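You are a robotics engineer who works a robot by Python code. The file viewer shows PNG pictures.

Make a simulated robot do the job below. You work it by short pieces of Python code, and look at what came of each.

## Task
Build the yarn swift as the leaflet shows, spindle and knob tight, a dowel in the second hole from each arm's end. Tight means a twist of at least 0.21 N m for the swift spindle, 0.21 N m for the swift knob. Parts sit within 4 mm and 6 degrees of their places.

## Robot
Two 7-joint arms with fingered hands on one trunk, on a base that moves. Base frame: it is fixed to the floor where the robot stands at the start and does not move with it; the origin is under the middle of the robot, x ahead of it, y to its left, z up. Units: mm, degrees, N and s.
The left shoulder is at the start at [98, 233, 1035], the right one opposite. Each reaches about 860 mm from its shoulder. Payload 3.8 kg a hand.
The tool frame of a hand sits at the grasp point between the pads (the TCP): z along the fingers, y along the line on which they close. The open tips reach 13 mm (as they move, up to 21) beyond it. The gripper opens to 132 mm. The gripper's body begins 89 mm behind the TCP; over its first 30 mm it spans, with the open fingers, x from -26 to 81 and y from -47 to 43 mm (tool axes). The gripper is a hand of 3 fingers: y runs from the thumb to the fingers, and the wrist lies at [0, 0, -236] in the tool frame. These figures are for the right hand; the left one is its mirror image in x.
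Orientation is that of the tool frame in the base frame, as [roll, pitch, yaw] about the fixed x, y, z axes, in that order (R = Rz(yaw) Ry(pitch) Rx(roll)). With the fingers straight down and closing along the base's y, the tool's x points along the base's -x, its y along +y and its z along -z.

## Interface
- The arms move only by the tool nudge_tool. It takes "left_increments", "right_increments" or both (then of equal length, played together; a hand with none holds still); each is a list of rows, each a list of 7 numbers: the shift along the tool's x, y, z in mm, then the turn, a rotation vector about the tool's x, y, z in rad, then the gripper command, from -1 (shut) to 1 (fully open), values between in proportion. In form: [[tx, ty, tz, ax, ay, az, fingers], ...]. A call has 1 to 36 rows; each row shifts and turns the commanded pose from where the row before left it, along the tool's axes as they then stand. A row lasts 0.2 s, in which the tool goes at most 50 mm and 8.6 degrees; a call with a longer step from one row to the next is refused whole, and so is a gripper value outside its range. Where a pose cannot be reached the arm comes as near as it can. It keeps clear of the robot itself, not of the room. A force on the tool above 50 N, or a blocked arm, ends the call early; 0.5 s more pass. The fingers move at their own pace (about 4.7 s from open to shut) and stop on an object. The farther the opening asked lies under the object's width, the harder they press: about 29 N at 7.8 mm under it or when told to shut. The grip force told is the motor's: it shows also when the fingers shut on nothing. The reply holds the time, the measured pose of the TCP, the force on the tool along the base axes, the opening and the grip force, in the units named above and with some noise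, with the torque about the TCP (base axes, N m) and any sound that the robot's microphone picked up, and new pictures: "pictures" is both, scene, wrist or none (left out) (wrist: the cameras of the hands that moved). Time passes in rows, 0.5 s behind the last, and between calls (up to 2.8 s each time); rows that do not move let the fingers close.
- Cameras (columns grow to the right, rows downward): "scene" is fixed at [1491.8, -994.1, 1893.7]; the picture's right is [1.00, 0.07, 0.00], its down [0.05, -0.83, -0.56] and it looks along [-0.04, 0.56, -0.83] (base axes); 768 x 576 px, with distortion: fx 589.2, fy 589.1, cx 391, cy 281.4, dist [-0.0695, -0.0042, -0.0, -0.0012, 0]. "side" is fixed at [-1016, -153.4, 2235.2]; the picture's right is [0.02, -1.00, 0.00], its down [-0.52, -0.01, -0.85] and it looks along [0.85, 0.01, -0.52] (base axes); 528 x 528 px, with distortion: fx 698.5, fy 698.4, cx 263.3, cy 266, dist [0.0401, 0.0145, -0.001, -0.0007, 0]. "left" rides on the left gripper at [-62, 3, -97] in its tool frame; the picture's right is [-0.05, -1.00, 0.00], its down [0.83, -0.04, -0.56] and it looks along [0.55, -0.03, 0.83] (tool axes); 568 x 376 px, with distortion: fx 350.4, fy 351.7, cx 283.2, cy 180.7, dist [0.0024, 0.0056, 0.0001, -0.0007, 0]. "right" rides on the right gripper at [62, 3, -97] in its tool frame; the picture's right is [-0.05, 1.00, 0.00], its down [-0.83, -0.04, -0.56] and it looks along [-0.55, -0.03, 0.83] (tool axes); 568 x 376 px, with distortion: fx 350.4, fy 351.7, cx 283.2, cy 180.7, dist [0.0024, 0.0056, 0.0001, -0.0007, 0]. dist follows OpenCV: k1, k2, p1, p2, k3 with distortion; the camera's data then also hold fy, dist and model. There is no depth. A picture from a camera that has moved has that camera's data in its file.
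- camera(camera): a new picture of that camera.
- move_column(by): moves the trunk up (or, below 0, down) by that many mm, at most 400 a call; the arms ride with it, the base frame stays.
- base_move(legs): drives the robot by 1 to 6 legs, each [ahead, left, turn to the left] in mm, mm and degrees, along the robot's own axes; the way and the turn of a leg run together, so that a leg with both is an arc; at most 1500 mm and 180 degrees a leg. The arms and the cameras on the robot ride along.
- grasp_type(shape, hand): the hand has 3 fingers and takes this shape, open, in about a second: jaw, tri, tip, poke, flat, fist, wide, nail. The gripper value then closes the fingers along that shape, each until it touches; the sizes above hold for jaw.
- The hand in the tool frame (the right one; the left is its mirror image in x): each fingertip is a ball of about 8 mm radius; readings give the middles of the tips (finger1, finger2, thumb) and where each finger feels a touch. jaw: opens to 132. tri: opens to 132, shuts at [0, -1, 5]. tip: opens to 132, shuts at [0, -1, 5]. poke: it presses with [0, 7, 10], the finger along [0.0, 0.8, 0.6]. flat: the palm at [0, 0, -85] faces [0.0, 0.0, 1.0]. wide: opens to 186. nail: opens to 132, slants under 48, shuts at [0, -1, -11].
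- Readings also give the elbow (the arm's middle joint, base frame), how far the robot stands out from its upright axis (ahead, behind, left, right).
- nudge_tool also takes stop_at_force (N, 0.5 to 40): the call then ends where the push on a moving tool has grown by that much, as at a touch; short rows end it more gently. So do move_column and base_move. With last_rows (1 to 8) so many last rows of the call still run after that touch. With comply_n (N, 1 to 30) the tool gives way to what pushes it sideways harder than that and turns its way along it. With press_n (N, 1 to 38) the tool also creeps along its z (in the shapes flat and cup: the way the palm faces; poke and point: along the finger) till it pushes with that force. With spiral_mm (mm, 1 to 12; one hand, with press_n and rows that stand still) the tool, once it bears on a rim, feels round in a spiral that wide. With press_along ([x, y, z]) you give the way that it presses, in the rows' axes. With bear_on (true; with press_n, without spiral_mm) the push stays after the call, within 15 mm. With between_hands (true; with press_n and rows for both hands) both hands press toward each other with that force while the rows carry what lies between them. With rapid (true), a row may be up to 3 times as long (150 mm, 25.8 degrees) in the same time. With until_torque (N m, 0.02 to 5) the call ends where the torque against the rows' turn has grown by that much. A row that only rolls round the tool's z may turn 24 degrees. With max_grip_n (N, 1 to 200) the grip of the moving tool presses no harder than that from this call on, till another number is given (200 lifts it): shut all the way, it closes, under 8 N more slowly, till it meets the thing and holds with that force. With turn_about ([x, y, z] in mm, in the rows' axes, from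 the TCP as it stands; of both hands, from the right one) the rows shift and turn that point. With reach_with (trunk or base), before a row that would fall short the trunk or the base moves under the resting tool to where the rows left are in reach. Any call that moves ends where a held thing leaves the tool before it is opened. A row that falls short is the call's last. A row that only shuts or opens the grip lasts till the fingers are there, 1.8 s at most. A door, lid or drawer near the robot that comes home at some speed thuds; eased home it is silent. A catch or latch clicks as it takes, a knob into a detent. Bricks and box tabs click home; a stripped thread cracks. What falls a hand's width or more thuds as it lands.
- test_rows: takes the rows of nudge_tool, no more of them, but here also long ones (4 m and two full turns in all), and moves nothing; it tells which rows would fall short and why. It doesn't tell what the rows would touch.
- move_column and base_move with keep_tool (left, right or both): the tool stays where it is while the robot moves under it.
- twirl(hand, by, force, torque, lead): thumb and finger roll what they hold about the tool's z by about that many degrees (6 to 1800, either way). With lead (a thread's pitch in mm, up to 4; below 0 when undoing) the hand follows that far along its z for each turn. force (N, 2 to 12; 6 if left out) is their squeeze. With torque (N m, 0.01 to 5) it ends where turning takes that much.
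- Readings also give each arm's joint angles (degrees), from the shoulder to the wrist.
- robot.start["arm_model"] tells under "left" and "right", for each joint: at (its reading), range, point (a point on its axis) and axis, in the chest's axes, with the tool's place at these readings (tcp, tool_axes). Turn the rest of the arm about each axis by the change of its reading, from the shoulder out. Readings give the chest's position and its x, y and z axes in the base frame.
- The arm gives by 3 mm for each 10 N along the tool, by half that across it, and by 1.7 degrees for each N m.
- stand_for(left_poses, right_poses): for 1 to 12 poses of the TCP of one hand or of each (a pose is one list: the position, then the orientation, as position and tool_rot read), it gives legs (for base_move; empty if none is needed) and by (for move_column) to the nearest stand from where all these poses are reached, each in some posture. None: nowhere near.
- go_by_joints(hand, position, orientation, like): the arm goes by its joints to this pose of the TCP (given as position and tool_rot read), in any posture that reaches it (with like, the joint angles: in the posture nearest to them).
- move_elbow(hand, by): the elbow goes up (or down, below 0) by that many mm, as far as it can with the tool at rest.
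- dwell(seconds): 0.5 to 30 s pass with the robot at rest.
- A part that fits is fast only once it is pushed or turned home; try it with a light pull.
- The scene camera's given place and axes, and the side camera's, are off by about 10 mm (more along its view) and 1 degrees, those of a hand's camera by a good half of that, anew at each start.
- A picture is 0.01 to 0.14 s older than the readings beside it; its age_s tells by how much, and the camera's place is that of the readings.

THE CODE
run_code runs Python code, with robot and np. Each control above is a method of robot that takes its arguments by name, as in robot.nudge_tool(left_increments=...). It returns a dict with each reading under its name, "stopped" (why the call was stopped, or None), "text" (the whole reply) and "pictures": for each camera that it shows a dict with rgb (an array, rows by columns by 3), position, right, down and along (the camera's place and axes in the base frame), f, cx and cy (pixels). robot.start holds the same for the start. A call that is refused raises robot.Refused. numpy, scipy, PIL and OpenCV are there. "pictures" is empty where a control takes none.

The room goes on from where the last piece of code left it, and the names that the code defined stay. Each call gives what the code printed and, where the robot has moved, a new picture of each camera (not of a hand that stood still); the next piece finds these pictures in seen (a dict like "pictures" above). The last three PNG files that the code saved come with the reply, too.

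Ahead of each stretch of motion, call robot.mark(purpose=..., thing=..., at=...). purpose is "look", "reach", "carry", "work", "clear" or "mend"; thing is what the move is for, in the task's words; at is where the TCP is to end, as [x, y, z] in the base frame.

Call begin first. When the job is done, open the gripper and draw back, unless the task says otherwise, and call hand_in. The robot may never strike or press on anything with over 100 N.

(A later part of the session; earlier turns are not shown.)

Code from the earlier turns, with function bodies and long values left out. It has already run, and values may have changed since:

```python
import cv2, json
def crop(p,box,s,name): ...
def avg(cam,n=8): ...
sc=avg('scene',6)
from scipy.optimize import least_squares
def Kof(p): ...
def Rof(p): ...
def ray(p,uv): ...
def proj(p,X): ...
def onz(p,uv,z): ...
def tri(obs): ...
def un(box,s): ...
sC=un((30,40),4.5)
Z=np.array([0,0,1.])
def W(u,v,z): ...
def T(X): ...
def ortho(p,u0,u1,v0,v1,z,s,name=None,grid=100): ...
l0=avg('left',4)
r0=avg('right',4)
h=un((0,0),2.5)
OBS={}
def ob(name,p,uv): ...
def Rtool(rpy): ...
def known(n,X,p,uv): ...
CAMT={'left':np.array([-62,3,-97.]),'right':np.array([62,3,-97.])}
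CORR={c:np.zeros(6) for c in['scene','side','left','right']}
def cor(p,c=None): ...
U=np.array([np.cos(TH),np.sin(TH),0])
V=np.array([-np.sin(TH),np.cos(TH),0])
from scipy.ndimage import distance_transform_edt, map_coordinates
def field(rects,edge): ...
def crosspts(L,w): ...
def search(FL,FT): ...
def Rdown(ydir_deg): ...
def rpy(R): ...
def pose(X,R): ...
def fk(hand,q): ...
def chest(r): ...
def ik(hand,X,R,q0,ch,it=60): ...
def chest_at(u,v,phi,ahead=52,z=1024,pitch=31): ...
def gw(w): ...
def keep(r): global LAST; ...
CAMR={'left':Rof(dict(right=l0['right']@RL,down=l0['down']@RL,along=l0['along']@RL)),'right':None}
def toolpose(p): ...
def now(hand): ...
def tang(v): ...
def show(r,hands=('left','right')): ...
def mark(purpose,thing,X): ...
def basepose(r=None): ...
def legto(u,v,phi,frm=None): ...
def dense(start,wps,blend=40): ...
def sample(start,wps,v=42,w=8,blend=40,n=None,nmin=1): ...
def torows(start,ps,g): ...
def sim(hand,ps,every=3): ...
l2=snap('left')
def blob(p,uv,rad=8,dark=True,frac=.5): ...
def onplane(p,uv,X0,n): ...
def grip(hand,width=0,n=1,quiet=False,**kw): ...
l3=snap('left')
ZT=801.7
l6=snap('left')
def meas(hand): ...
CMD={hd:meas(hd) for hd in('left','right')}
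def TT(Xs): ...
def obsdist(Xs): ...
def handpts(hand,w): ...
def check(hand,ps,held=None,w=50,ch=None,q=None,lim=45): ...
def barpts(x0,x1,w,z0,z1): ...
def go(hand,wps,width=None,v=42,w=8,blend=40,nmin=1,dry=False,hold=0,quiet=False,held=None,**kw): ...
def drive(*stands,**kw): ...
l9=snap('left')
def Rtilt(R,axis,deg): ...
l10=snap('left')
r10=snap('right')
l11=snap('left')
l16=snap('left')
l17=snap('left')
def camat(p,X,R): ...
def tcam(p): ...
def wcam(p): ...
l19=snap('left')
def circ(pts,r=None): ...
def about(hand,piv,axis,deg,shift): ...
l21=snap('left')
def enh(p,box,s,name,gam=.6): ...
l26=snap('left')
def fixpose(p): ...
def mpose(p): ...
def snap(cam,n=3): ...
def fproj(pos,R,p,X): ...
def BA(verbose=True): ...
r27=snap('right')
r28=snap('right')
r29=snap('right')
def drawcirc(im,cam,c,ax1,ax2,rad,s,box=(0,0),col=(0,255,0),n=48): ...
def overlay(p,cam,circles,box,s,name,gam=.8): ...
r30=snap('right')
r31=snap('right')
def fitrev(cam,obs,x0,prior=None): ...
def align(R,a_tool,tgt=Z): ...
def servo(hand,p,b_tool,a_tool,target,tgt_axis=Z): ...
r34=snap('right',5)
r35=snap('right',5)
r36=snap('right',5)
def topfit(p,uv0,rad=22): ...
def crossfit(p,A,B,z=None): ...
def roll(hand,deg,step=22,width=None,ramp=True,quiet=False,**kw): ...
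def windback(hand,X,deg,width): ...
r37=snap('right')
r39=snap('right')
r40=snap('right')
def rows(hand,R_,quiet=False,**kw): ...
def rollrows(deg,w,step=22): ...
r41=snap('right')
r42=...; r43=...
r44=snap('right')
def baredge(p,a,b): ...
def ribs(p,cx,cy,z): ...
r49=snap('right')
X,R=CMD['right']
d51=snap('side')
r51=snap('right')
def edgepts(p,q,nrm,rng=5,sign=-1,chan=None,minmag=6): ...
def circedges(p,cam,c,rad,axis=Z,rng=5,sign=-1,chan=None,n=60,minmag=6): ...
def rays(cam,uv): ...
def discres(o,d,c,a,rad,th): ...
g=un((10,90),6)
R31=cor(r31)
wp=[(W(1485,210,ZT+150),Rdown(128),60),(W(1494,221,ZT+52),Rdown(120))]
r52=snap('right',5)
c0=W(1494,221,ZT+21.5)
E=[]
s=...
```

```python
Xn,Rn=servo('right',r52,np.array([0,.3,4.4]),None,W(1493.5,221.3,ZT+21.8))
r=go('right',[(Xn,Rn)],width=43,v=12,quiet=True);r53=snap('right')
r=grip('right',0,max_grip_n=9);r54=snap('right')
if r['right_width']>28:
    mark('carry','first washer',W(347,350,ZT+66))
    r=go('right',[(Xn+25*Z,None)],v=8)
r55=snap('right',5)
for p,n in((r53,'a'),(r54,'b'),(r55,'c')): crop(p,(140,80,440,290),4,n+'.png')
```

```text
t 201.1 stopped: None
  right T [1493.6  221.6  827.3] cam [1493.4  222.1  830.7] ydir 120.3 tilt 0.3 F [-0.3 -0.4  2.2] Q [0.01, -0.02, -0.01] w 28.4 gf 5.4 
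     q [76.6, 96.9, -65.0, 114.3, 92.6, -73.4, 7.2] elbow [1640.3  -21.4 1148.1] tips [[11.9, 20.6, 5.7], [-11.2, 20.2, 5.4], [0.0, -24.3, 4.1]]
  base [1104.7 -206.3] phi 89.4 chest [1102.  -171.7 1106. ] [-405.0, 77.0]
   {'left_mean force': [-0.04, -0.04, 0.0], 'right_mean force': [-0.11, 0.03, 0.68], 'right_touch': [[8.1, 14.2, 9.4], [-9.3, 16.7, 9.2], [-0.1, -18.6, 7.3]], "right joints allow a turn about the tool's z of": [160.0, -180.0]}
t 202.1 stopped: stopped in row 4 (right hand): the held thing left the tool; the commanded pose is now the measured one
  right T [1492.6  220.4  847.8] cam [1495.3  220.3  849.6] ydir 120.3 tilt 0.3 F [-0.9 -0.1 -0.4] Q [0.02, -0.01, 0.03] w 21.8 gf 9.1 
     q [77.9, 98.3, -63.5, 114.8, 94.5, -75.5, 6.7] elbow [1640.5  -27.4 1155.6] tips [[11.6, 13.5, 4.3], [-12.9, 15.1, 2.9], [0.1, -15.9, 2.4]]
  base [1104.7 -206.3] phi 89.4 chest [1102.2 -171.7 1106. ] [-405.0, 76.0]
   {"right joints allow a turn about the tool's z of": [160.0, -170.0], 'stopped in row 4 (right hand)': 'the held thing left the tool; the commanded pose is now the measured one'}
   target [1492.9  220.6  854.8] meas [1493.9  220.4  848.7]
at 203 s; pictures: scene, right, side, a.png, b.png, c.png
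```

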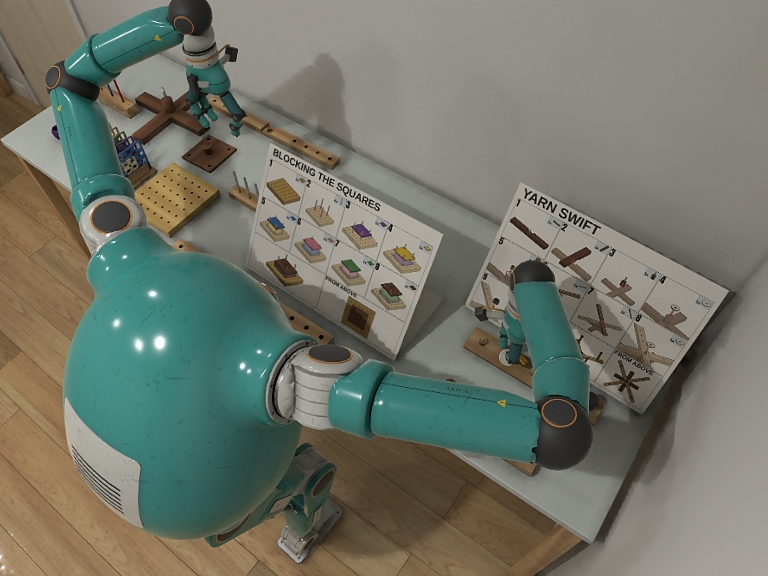

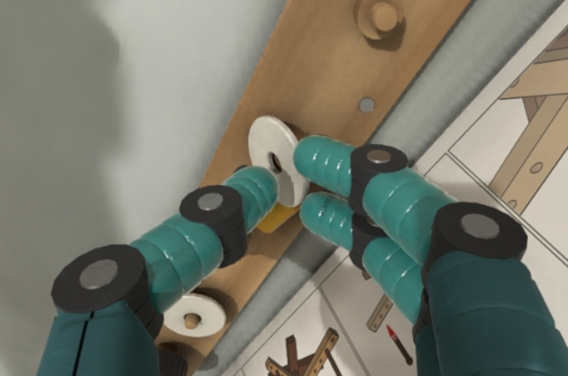

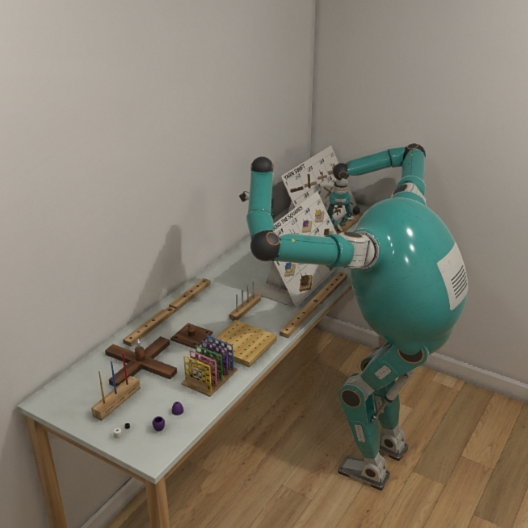

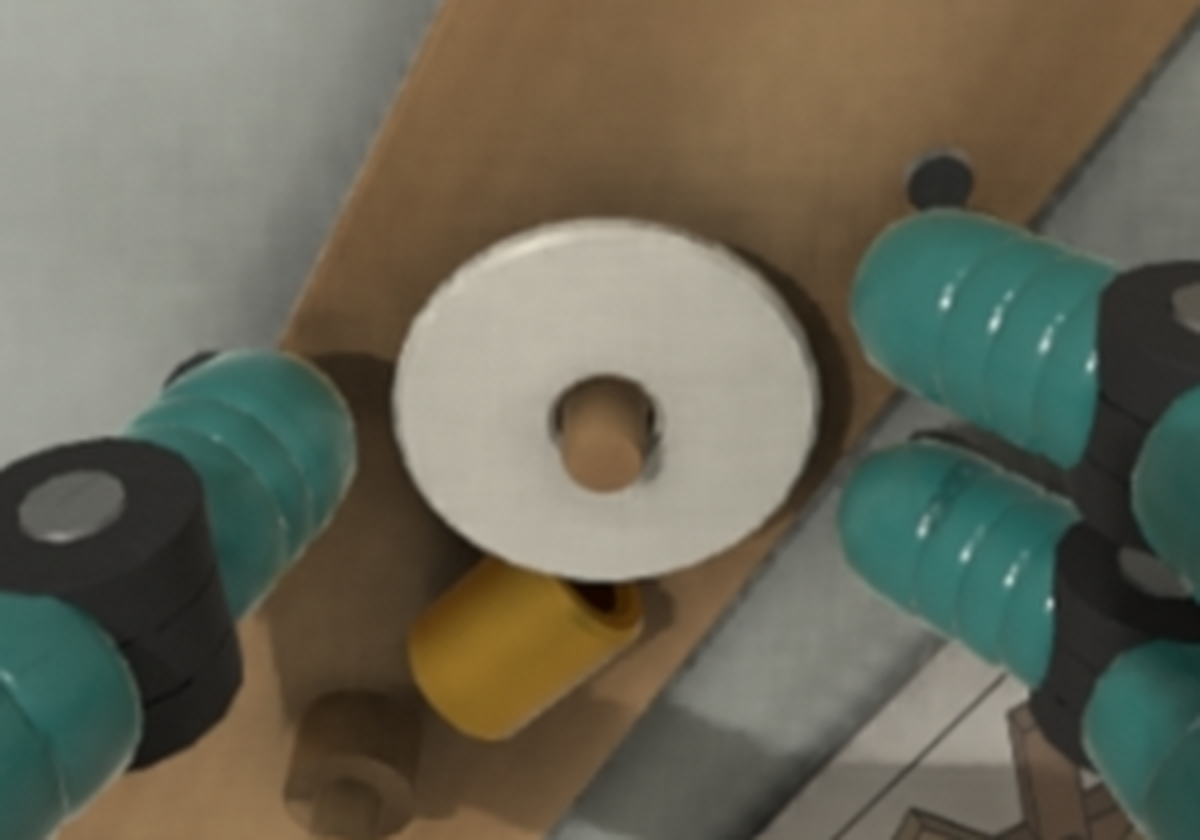

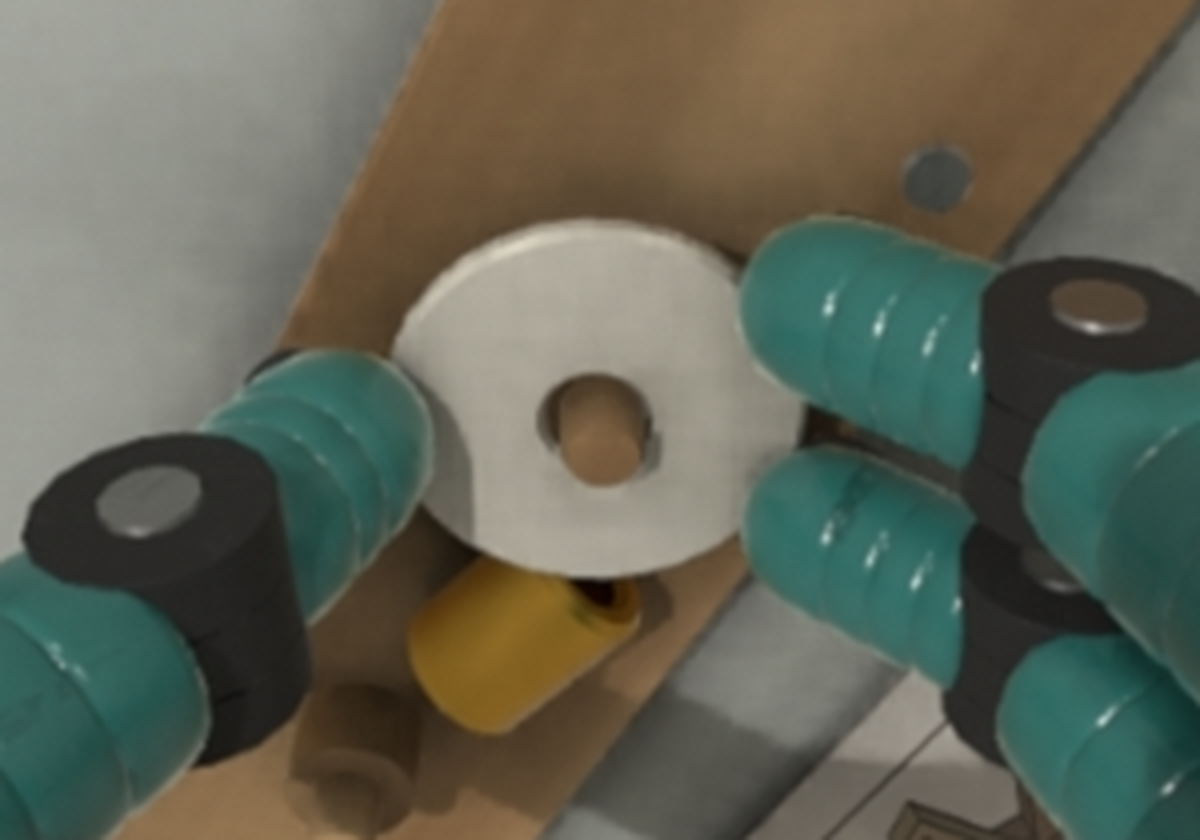

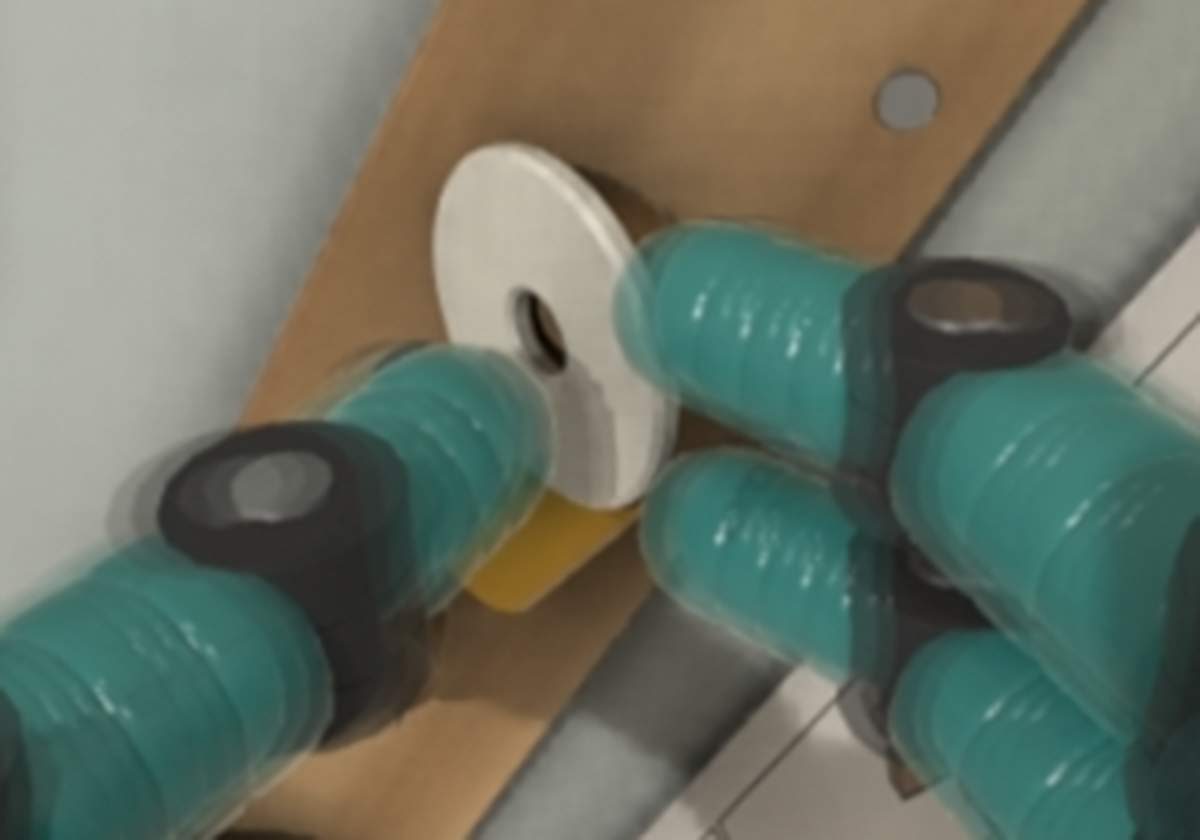

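```python
r56=snap('right',1);r57=snap('right',1);s57=snap('scene',3);d57=snap('side',3);r58=snap('right',1)
print(np.abs(r56['rgb'].astype(int)-r58['rgb']).mean(),np.abs(seen['right']['rgb'].astype(int)-r58['rgb']).mean())
crop(r58,(140,80,440,290),4,'a.png');crop(s57,(460,310,570,400),10,'b.png')
```

```text
1.706433860253721 12.773450766656678
at 203 s; pictures: a.png, b.png
```

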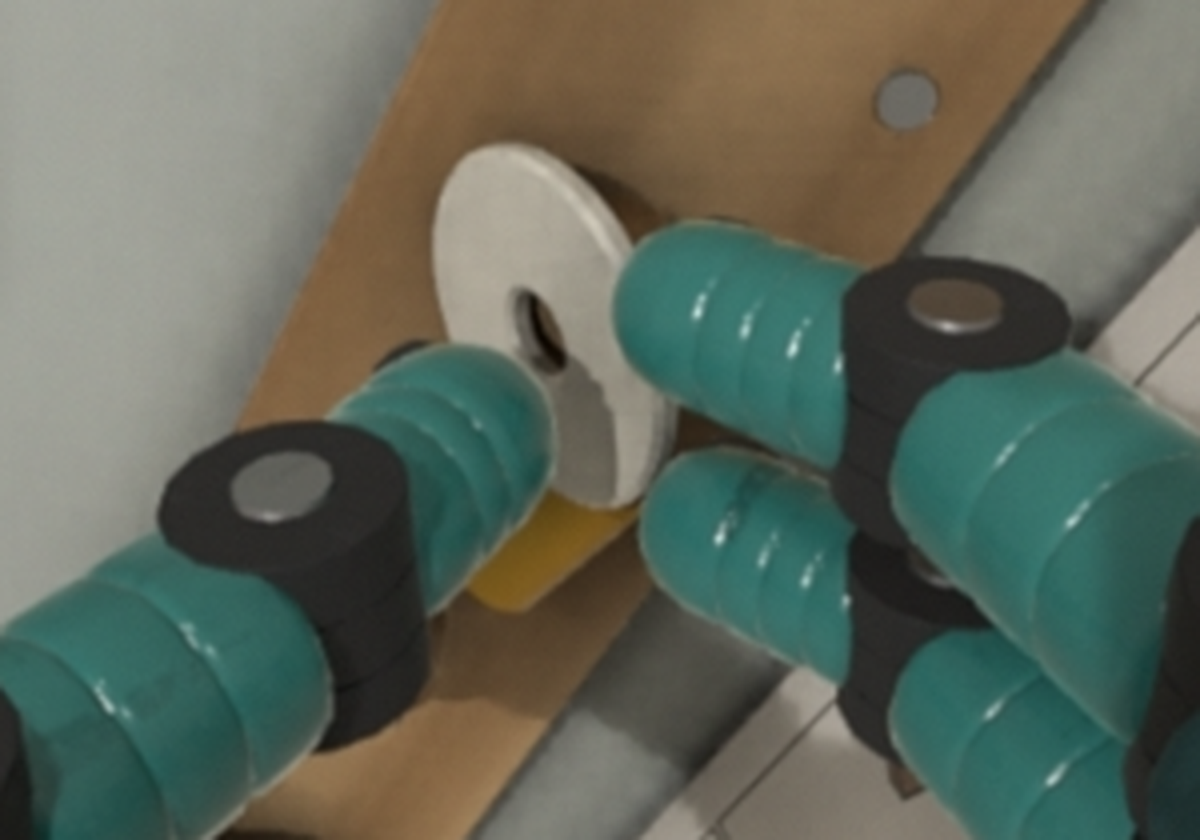

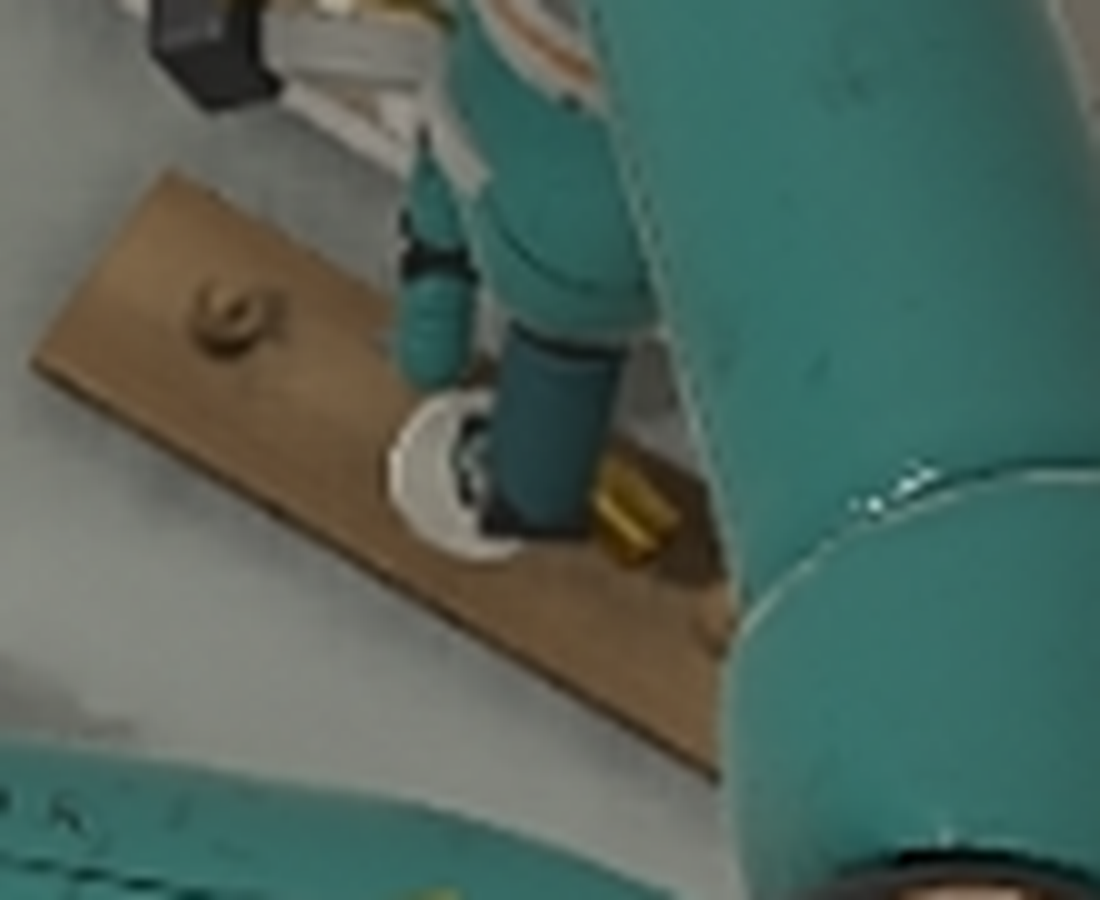

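```python
mark('mend','first washer',W(1497,214,ZT+24))
r=rows('right',[[0,0,-5,0,0,0,48],[0,0,-5,0,0,0,48],[0,0,0,0,0,0,48]])
r59=snap('right',5);s59=snap('scene')
crop(r59,(140,40,440,250),4,'a.png');crop(r53,(0,0,568,376),2.5,'b.png');crop(s59,(460,310,570,400),10,'c.png')
```

```text
t 203.7 stopped: None
  right T [1493.4  219.9  857.9] cam [1494.9  219.5  858.8] ydir 120.3 tilt 0.4 F [ 0.7 -0.8  0.4] Q [-0.01, -0.01, -0.01] w 47.6 gf 0.1 
     q [78.5, 98.8, -62.8, 115.0, 95.5, -76.7, 6.5] elbow [1640.   -30.6 1159.5] tips [[11.9, 32.4, 5.3], [-12.1, 32.9, 5.0], [0.6, -33.0, 3.5]]
  base [1104.7 -206.3] phi 89.4 chest [1102.1 -171.5 1106. ] [-405.0, 76.0]
   {"right joints allow a turn about the tool's z of": [160.0, -170.0]}
at 204 s; pictures: scene, right, side, a.png, b.png, c.png
```

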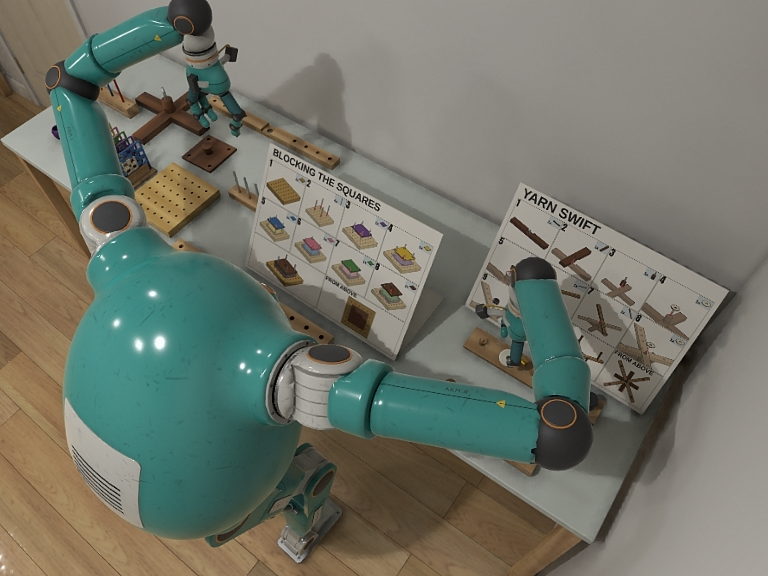

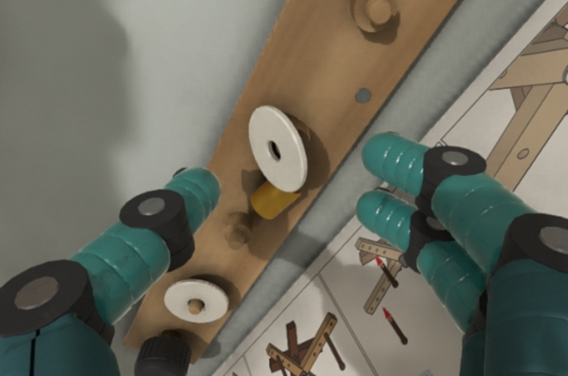

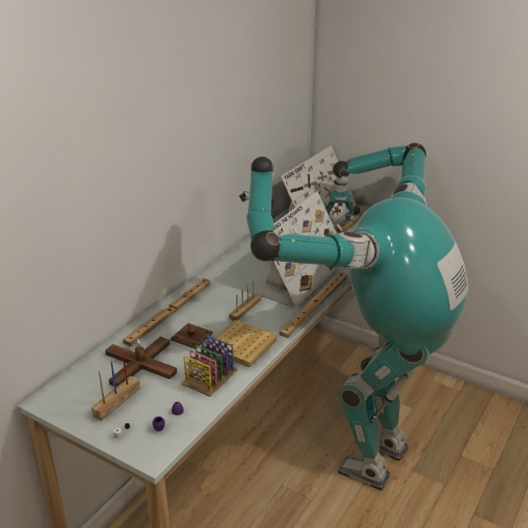

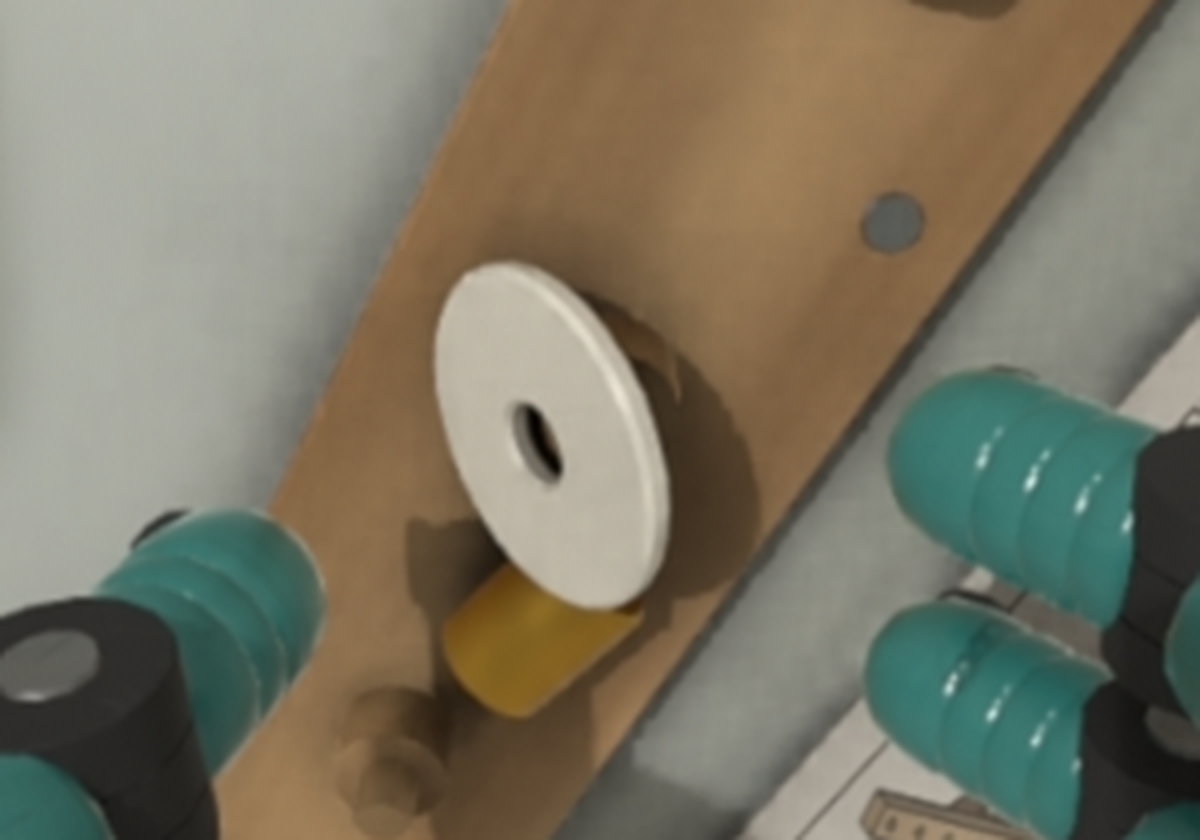

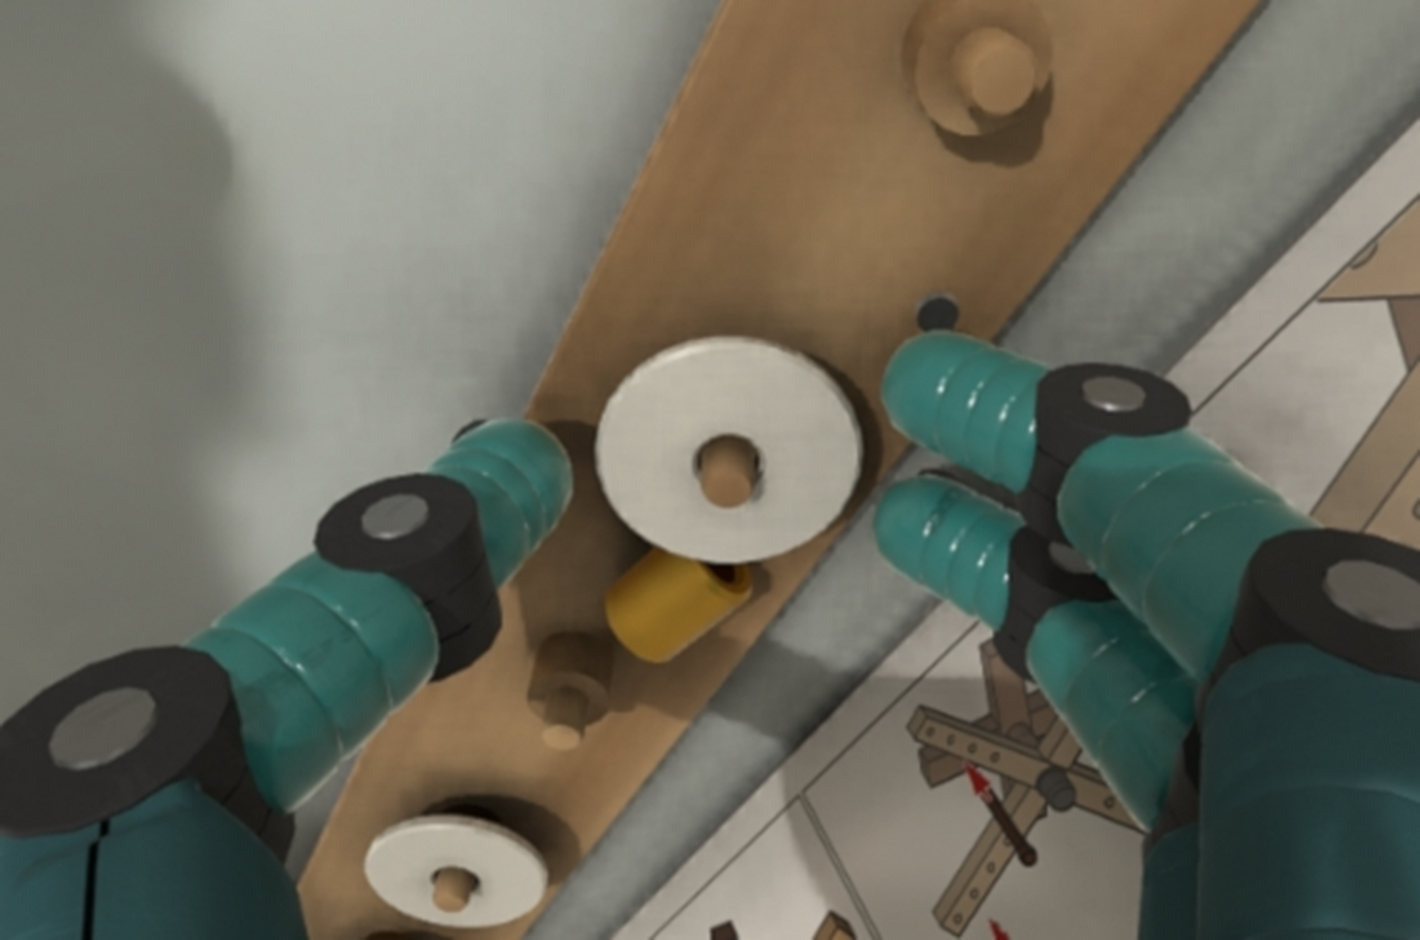

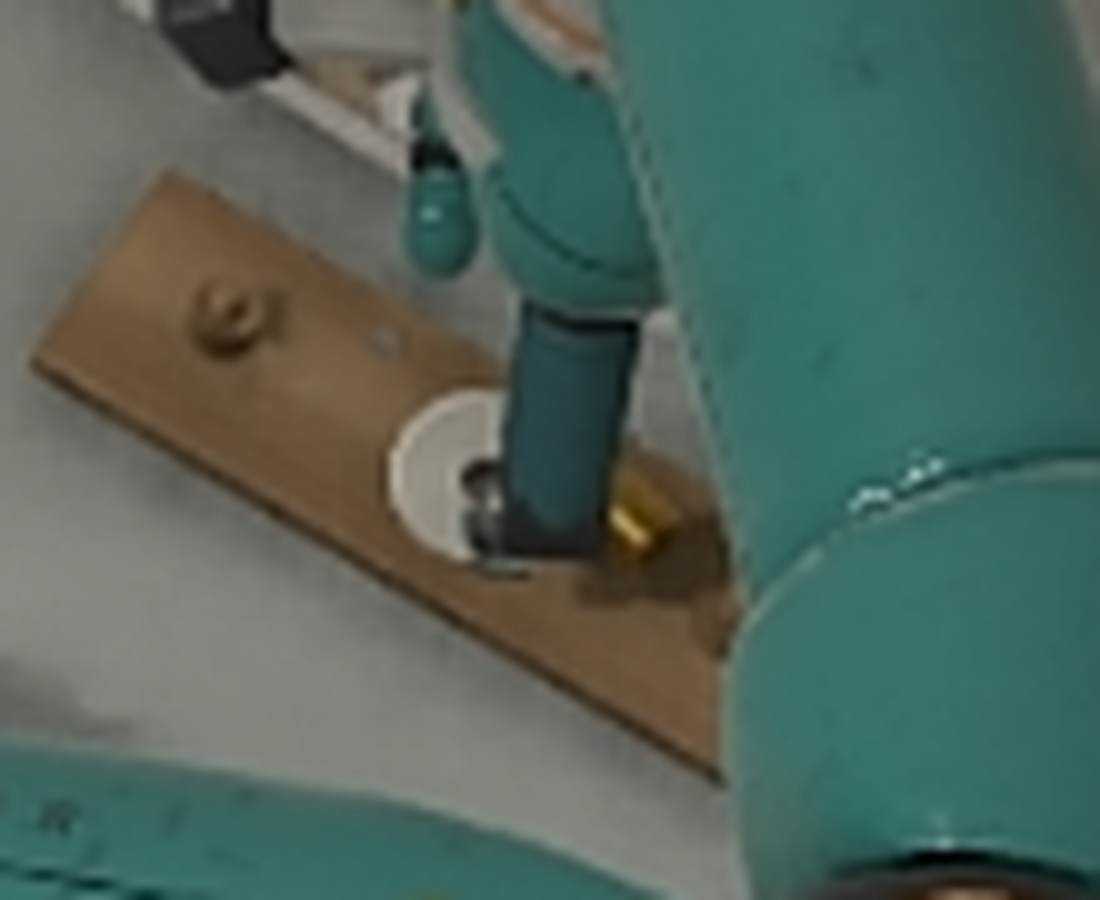

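```python
for n,qs in dict(NRb=[(r37,(577,684)),(r40,(584,699)),(r42,(587,702)),(r41,(280,535)),(r43,(277,545)),(r39,(319,566)),(r34,(1244,37)),(r35,(1281,42)),(r36,(1297,22)),(l6,(1019,776)),(l19,(170,247)),(l21,(122,323)),(l16,(864,881))],
  NRt=[(r37,(559,802)),(r40,(567,821)),(r42,(570,826)),(r34,(1372,79)),(l19,(52,333)),(l6,(1063,901))],NRs=[(r37,(584,857)),(r40,(595,877)),(r42,(599,881)),(sc,None)],
  pb_s1=[(r52,(911,247)),(r53,(937,314))],wash1=[(r52,(729,391)),(r53,(728,486))],wash2=[(r52,(479,792)),(r53,(450,898))],lf_c=[(r52,(1330,399))],peg3=[(r53,(561,737))],peg1=[(r52,(958,30)),(r53,(1003,78))]).items():
    for p,q in qs: ob(n,p,h(*q) if q else sC(447,291))
ob('peg1',r51,(256,179.5));ob('pb_s1',r51,(231.3,187.6))
def tipedges(p,tip,side):
    "outline pixels of a fingertip ball on its inner, distal side"
    C=tcam(p);c=proj(C,[tip])[0];rad=8*350/((tip-C['position'])@C['along'])
    a0=(0 if side>0 else 180);a=np.radians(a0+np.arange(-20,81,10)*(-1 if side>0 else 1));nr=np.c_[np.cos(a),np.sin(a)]
    g=p['rgb'].astype(float);g=g[...,1]-g[...,0];t=np.arange(-9,9,.25);out=[]
    for n in nr:
        xy=c+(rad+t)[:,None]*n;v=map_coordinates(g,[xy[:,1],xy[:,0]],order=1);hi=np.median(v[:14]);lo=np.median(v[-14:])
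        if hi-lo<20 or hi<15 or lo>8: continue
        k=np.nonzero(v>(hi+lo)/2)[0].max()
        if k<len(t)-1: out.append(xy[k]+.25*n*(v[k]-(hi+lo)/2)/(v[k]-v[k+1]))
    return out
for hd,pp in(('right',[r0,r28,r29,r37,r40,r42,r44,r49,r51,r52,r53,r59]),('left',[l0,l2,l3,l6,l9,l10,l11,l16,l17,l26])):
    data=[]
    for p in pp:
        for i,t in enumerate(np.array(p['r'][hd+'_fingertips'])):
            t=t.copy();t[0]=[12,-12,0][i]*(1 if hd=='right' else -1);t[2]=[5,5,3.9][i]
            uv=tipedges(p,t,(1 if i==2 else -1)*(1 if hd=='right' else -1))
            if len(uv)>4: data.append((t,np.array(uv),i))
    def f(x):
        q=dict(pp[0]);q['position']=CAMT[hd];q['right'],q['down'],q['along']=CAMR[hd];C=cor(q,np.r_[x[:3],CORR[hd][3:]]);r=[]
        for t,uv,i in data: o,d=rays(C,uv);r.append(np.linalg.norm(np.cross(d,t-o),axis=1)-x[3+(i==2)])
        return np.concatenate(r)
    s=least_squares(f,np.r_[CORR[hd][:3],8,8],loss='soft_l1',f_scale=.4);print(hd,len(data),s.x.round(2).tolist(),np.std(s.fun).round(2))
P=BA(True)
for n in('wash1','wash2','pb_FL','pb_s1','peg3','peg1','NRb','NRt'): print(n,TT(P[n])[0])
```

```text
right 35 [-1.75, -7.04, -4.63, 7.26, 8.27] 0.36
left 30 [-0.48, 2.13, -3.78, 7.01, 8.49] 0.39
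scene [] [] rms 0.31
side [] [] rms 0.26
right [ 0.1 -0.2 -0.5] [] rms 0.31
left [ 0.2 -0.1 -0.5] [('l2f1', [-4.2, 0.1]), ('l2f2', [-4.2, 0.1]), ('l2th', [1.3, 1.5])] rms 1.08
left [ 0.3  0.1 -0.1] [] rms 0.21
left [-0.2  0.1  0.1] [('bh_FL', [-0.2, -1.7])] rms 0.42
left [-0.6  0.1 -0.1] [] rms 0.18
right [ 0.1 -0.1  0.3] [] rms 0.33
right [0.  0.  0.2] [] rms 0.21
right [-0.3 -0.   0.1] [] rms 0.13
right [-0.3 -0.4  1.2] [] rms 0.33
left [-0.1 -0.5 -0.1] [('lf1', [0.5, -2.1]), ('lth', [-2.5, 0.8])] rms 1.04
left [-0.2 -0.1  0. ] [] rms 0.30
right [ 0.1 -0.5  0.2] [('bc_FR', [-0.0, 1.9]), ('rf1', [-1.5, -3.5]), ('rth', [2.8, -0.7])] rms 1.14
left [-0.1 -0.1 -0. ] [] rms 0.09
right [-0.2  0.4 -0.2] [] rms 0.22
right [-0.1  0.5  0.4] [] rms 0.32
right [-0.6  0.1 -0.3] [] rms 0.18
scene [] [] rms 0.50
left [ 0.3  1.2 -0.1] [] rms 0.10
right [-0.1 -0.1 -0. ] [] rms 0.25
right [ 0.6 -0.1  0.1] [] rms 0.10
right [-0.1  0.  -0.1] [] rms 0.13
right [-0.3  0.4 -0.2] [] rms 0.18
right [-0.1 -0.2  0.1] [] rms 0.08
right [ 0.2 -0.2  0.1] [] rms 0.08
right [ 0.2 -0.1  0.1] [] rms 0.08
right [0.1 0.1 0. ] [] rms 0.06
right [-0.1 -0.2  0.1] [] rms 0.23
right [-0.1  0.2  0.2] [] rms 0.05
right [ 0.2 -0.2 -0.2] [] rms 0.06
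left [ 0.  -0.1 -0.1] [] rms 0.10
left [-0.3  0.1 -0.2] [] rms 0.06
left [-0.1  0.4 -0.2] [] rms 0.14
side [] [] rms 0.26
mir [0.9 1.3]
mir [-0.5 -0.9]
scene [1.42, 0.25, 7.49, 0.8, -0.53, -0.47] +- [2.04, 1.74, 1.55, 0.08, 0.08, 0.04]
side [-5.17, 5.67, 3.73, 0.64, -0.25, 0.16] +- [2.84, 3.19, 2.81, 0.07, 0.06, 0.07]
left [0.14, 3.19, -4.19, 0.22, -0.3, 0.27] +- [0.39, 0.33, 0.38, 0.08, 0.11, 0.07]
right [-2.16, -5.7, -5.86, -0.06, -0.02, -0.56] +- [0.32, 0.36, 0.4, 0.07, 0.08, 0.07]
wash1 [1494.9  221.6   26.1]
wash2 [1614.7  221.1   25.8]
pb_FL [1405.   195.1    6.8]
pb_s1 [1465.   239.8    9.7]
peg3 [1553.5  220.8   27.9]
peg1 [1435.   223.3   22.7]
NRb [254.6 307.6   1.6]
NRt [254.5 307.2  34.7]
at 204 s; pictures: none, as the robot has not moved
```

```python
CORR['right'][:3]=[-2.0,-6.9,-4.8];CORR['left'][:3]=[-.1,2.6,-3.9]
TR=tcam(r53)
for p in(r53,r54):
    uv=circedges(p,TR,np.array([0,0,5.]),19,chan=[0,0,1],rng=7);o,d=rays(TR,uv)
    for z in(5,7,9,11):
        s=least_squares(lambda x:discres(o,d,np.r_[x[:2],z],Z,x[2],2),[0,0,19],loss='soft_l1',f_scale=.2);print(z,s.x.round(2).tolist(),end=' ')
    print(len(uv),TT(toolpose(p)[0]))
E=[]
for p in(r28,r29,r31,r10,r52,r53):
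    E.append(rays(cor(p),circedges(p,cor(p),W(1493.7,221.3,ZT+20),18.8,chan=[0,0,1],rng=5)))
s=least_squares(lambda x:np.concatenate([discres(o,d,x[:3],Z,x[3],2) for o,d in E]),np.r_[c0,20],loss='soft_l1',f_scale=.3);print(TT(s.x[:3]),s.x[3],np.median(np.abs(s.fun)))
for n in('wash1','wash2','pb_s1','peg3','peg1','NRb'): print(n,TT(tri([(cor(p),uv) for p,uv in OBS[n] if p['cam']=='right' and p not in()])[0]) if False else TT(tri([(cor(p),uv) for p,uv in OBS[n] if p['cam']=='right' and p is not r10])[0]))
g=un((140,40),4)
uv=[g(*q) for q in[(505,261),(465,275),(441,315),(435,370),(448,440),(480,515),(520,570),(560,600),(598,609),(635,597),(662,560),(670,505),(658,425),(630,358),(590,305),(548,272)]]
o,d=rays(cor(r59),uv)
def ax(t,a): t,a=np.radians([t,a]);return np.sin(t)*(np.cos(a)*U+np.sin(a)*V)+np.cos(t)*Z
for rad in(18,19,20):
    s=least_squares(lambda x:discres(o,d,x[:3],ax(*x[3:]),rad,2.2),np.r_[W(1497,214,ZT+22),50,-60]);a=ax(*s.x[3:]);print(rad,TT(s.x[:3]),s.x[3:],np.abs(s.fun).max().round(2),'low edge h',s.x[2]-ZT-rad*np.sin(np.radians(s.x[3]))-1.1*a[2])
```

```text
5 [1.25, 0.38, 18.41] 7 [-0.11, 0.36, 18.78] 9 [-1.47, 0.34, 19.15] 11 [-2.83, 0.32, 19.52] 60 [[1493.3  220.9   27.5]]
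5 [1.43, -0.7, 18.18] 7 [0.07, -0.74, 18.54] 9 [-1.28, -0.78, 18.91] 11 [-2.64, -0.82, 19.28] 38 [[1493.5  221.9   27.3]]
[[1492.7  220.4   21.7]] 18.557488786072582 0.3900800223759102
wash1 [[1495.1  221.9   23. ]]
wash2 [[1604.3  219.6   30.9]]
pb_s1 [[1464.4  239.8    8.2]]
peg3 [[1550.8  219.6   28.7]]
peg1 [[1434.5  224.    19.9]]
NRb [[254.1 307.2  -0.8]]
18 [[1495.   213.8   29.3]] [ 51.3 -60. ] 0.16 low edge h 14.570007551727755
19 [[1498.4  215.4   22.6]] [ 51.1 -60.1] 0.16 low edge h 7.066271367755907
20 [[1501.8  216.9   15.8]] [ 51.  -60.2] 0.17 low edge h -0.43711435088477235
at 204 s; pictures: none, as the robot has not moved
```

```python
e=.5*U-.866*V;Cw=W(1498.1,215.2,ZT)
mark('mend','first washer',Cw+50*e+39*Z)
r=go('right',[(Cw+7*e+39*Z,Rdown(120),4),(Cw+50*e+38*Z,None)],v=8,hold=2)
r60=snap('right',3);s60=snap('scene')
crop(r60,(0,0,568,376),2.5,'a.png');crop(s60,(450,310,570,410),10,'c.png')
```

```text
t 206.1 stopped: None
  right T [1524.   172.   838.9] cam [1522.4  172.6  839.7] ydir 120.3 tilt 0.2 F [ 0.8 -0.2  0. ] Q [-0.01, 0.01, 0.01] w 47.5 gf 0.1 
     q [72.1, 108.3, -65.1, 120.9, 96.5, -67.6, 2.5] elbow [1648.3  -72.4 1189.1] tips [[11.9, 32.4, 5.3], [-12.1, 32.9, 5.0], [0.6, -33.0, 3.5]]
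  base [1104.7 -206.3] phi 89.4 chest [1102.1 -171.5 1106. ] [-405.0, 76.0]
   {'left_mean force': [-0.28, 0.33, -0.24], 'right_mean force': [0.17, 0.17, 0.18], "right joints allow a turn about the tool's z of": [170.0, -170.0]}
   target [1523.1  171.9  839.7] meas [1523.2  172.3  839.3]
at 206 s; pictures: scene, right, side, a.png, c.png
```

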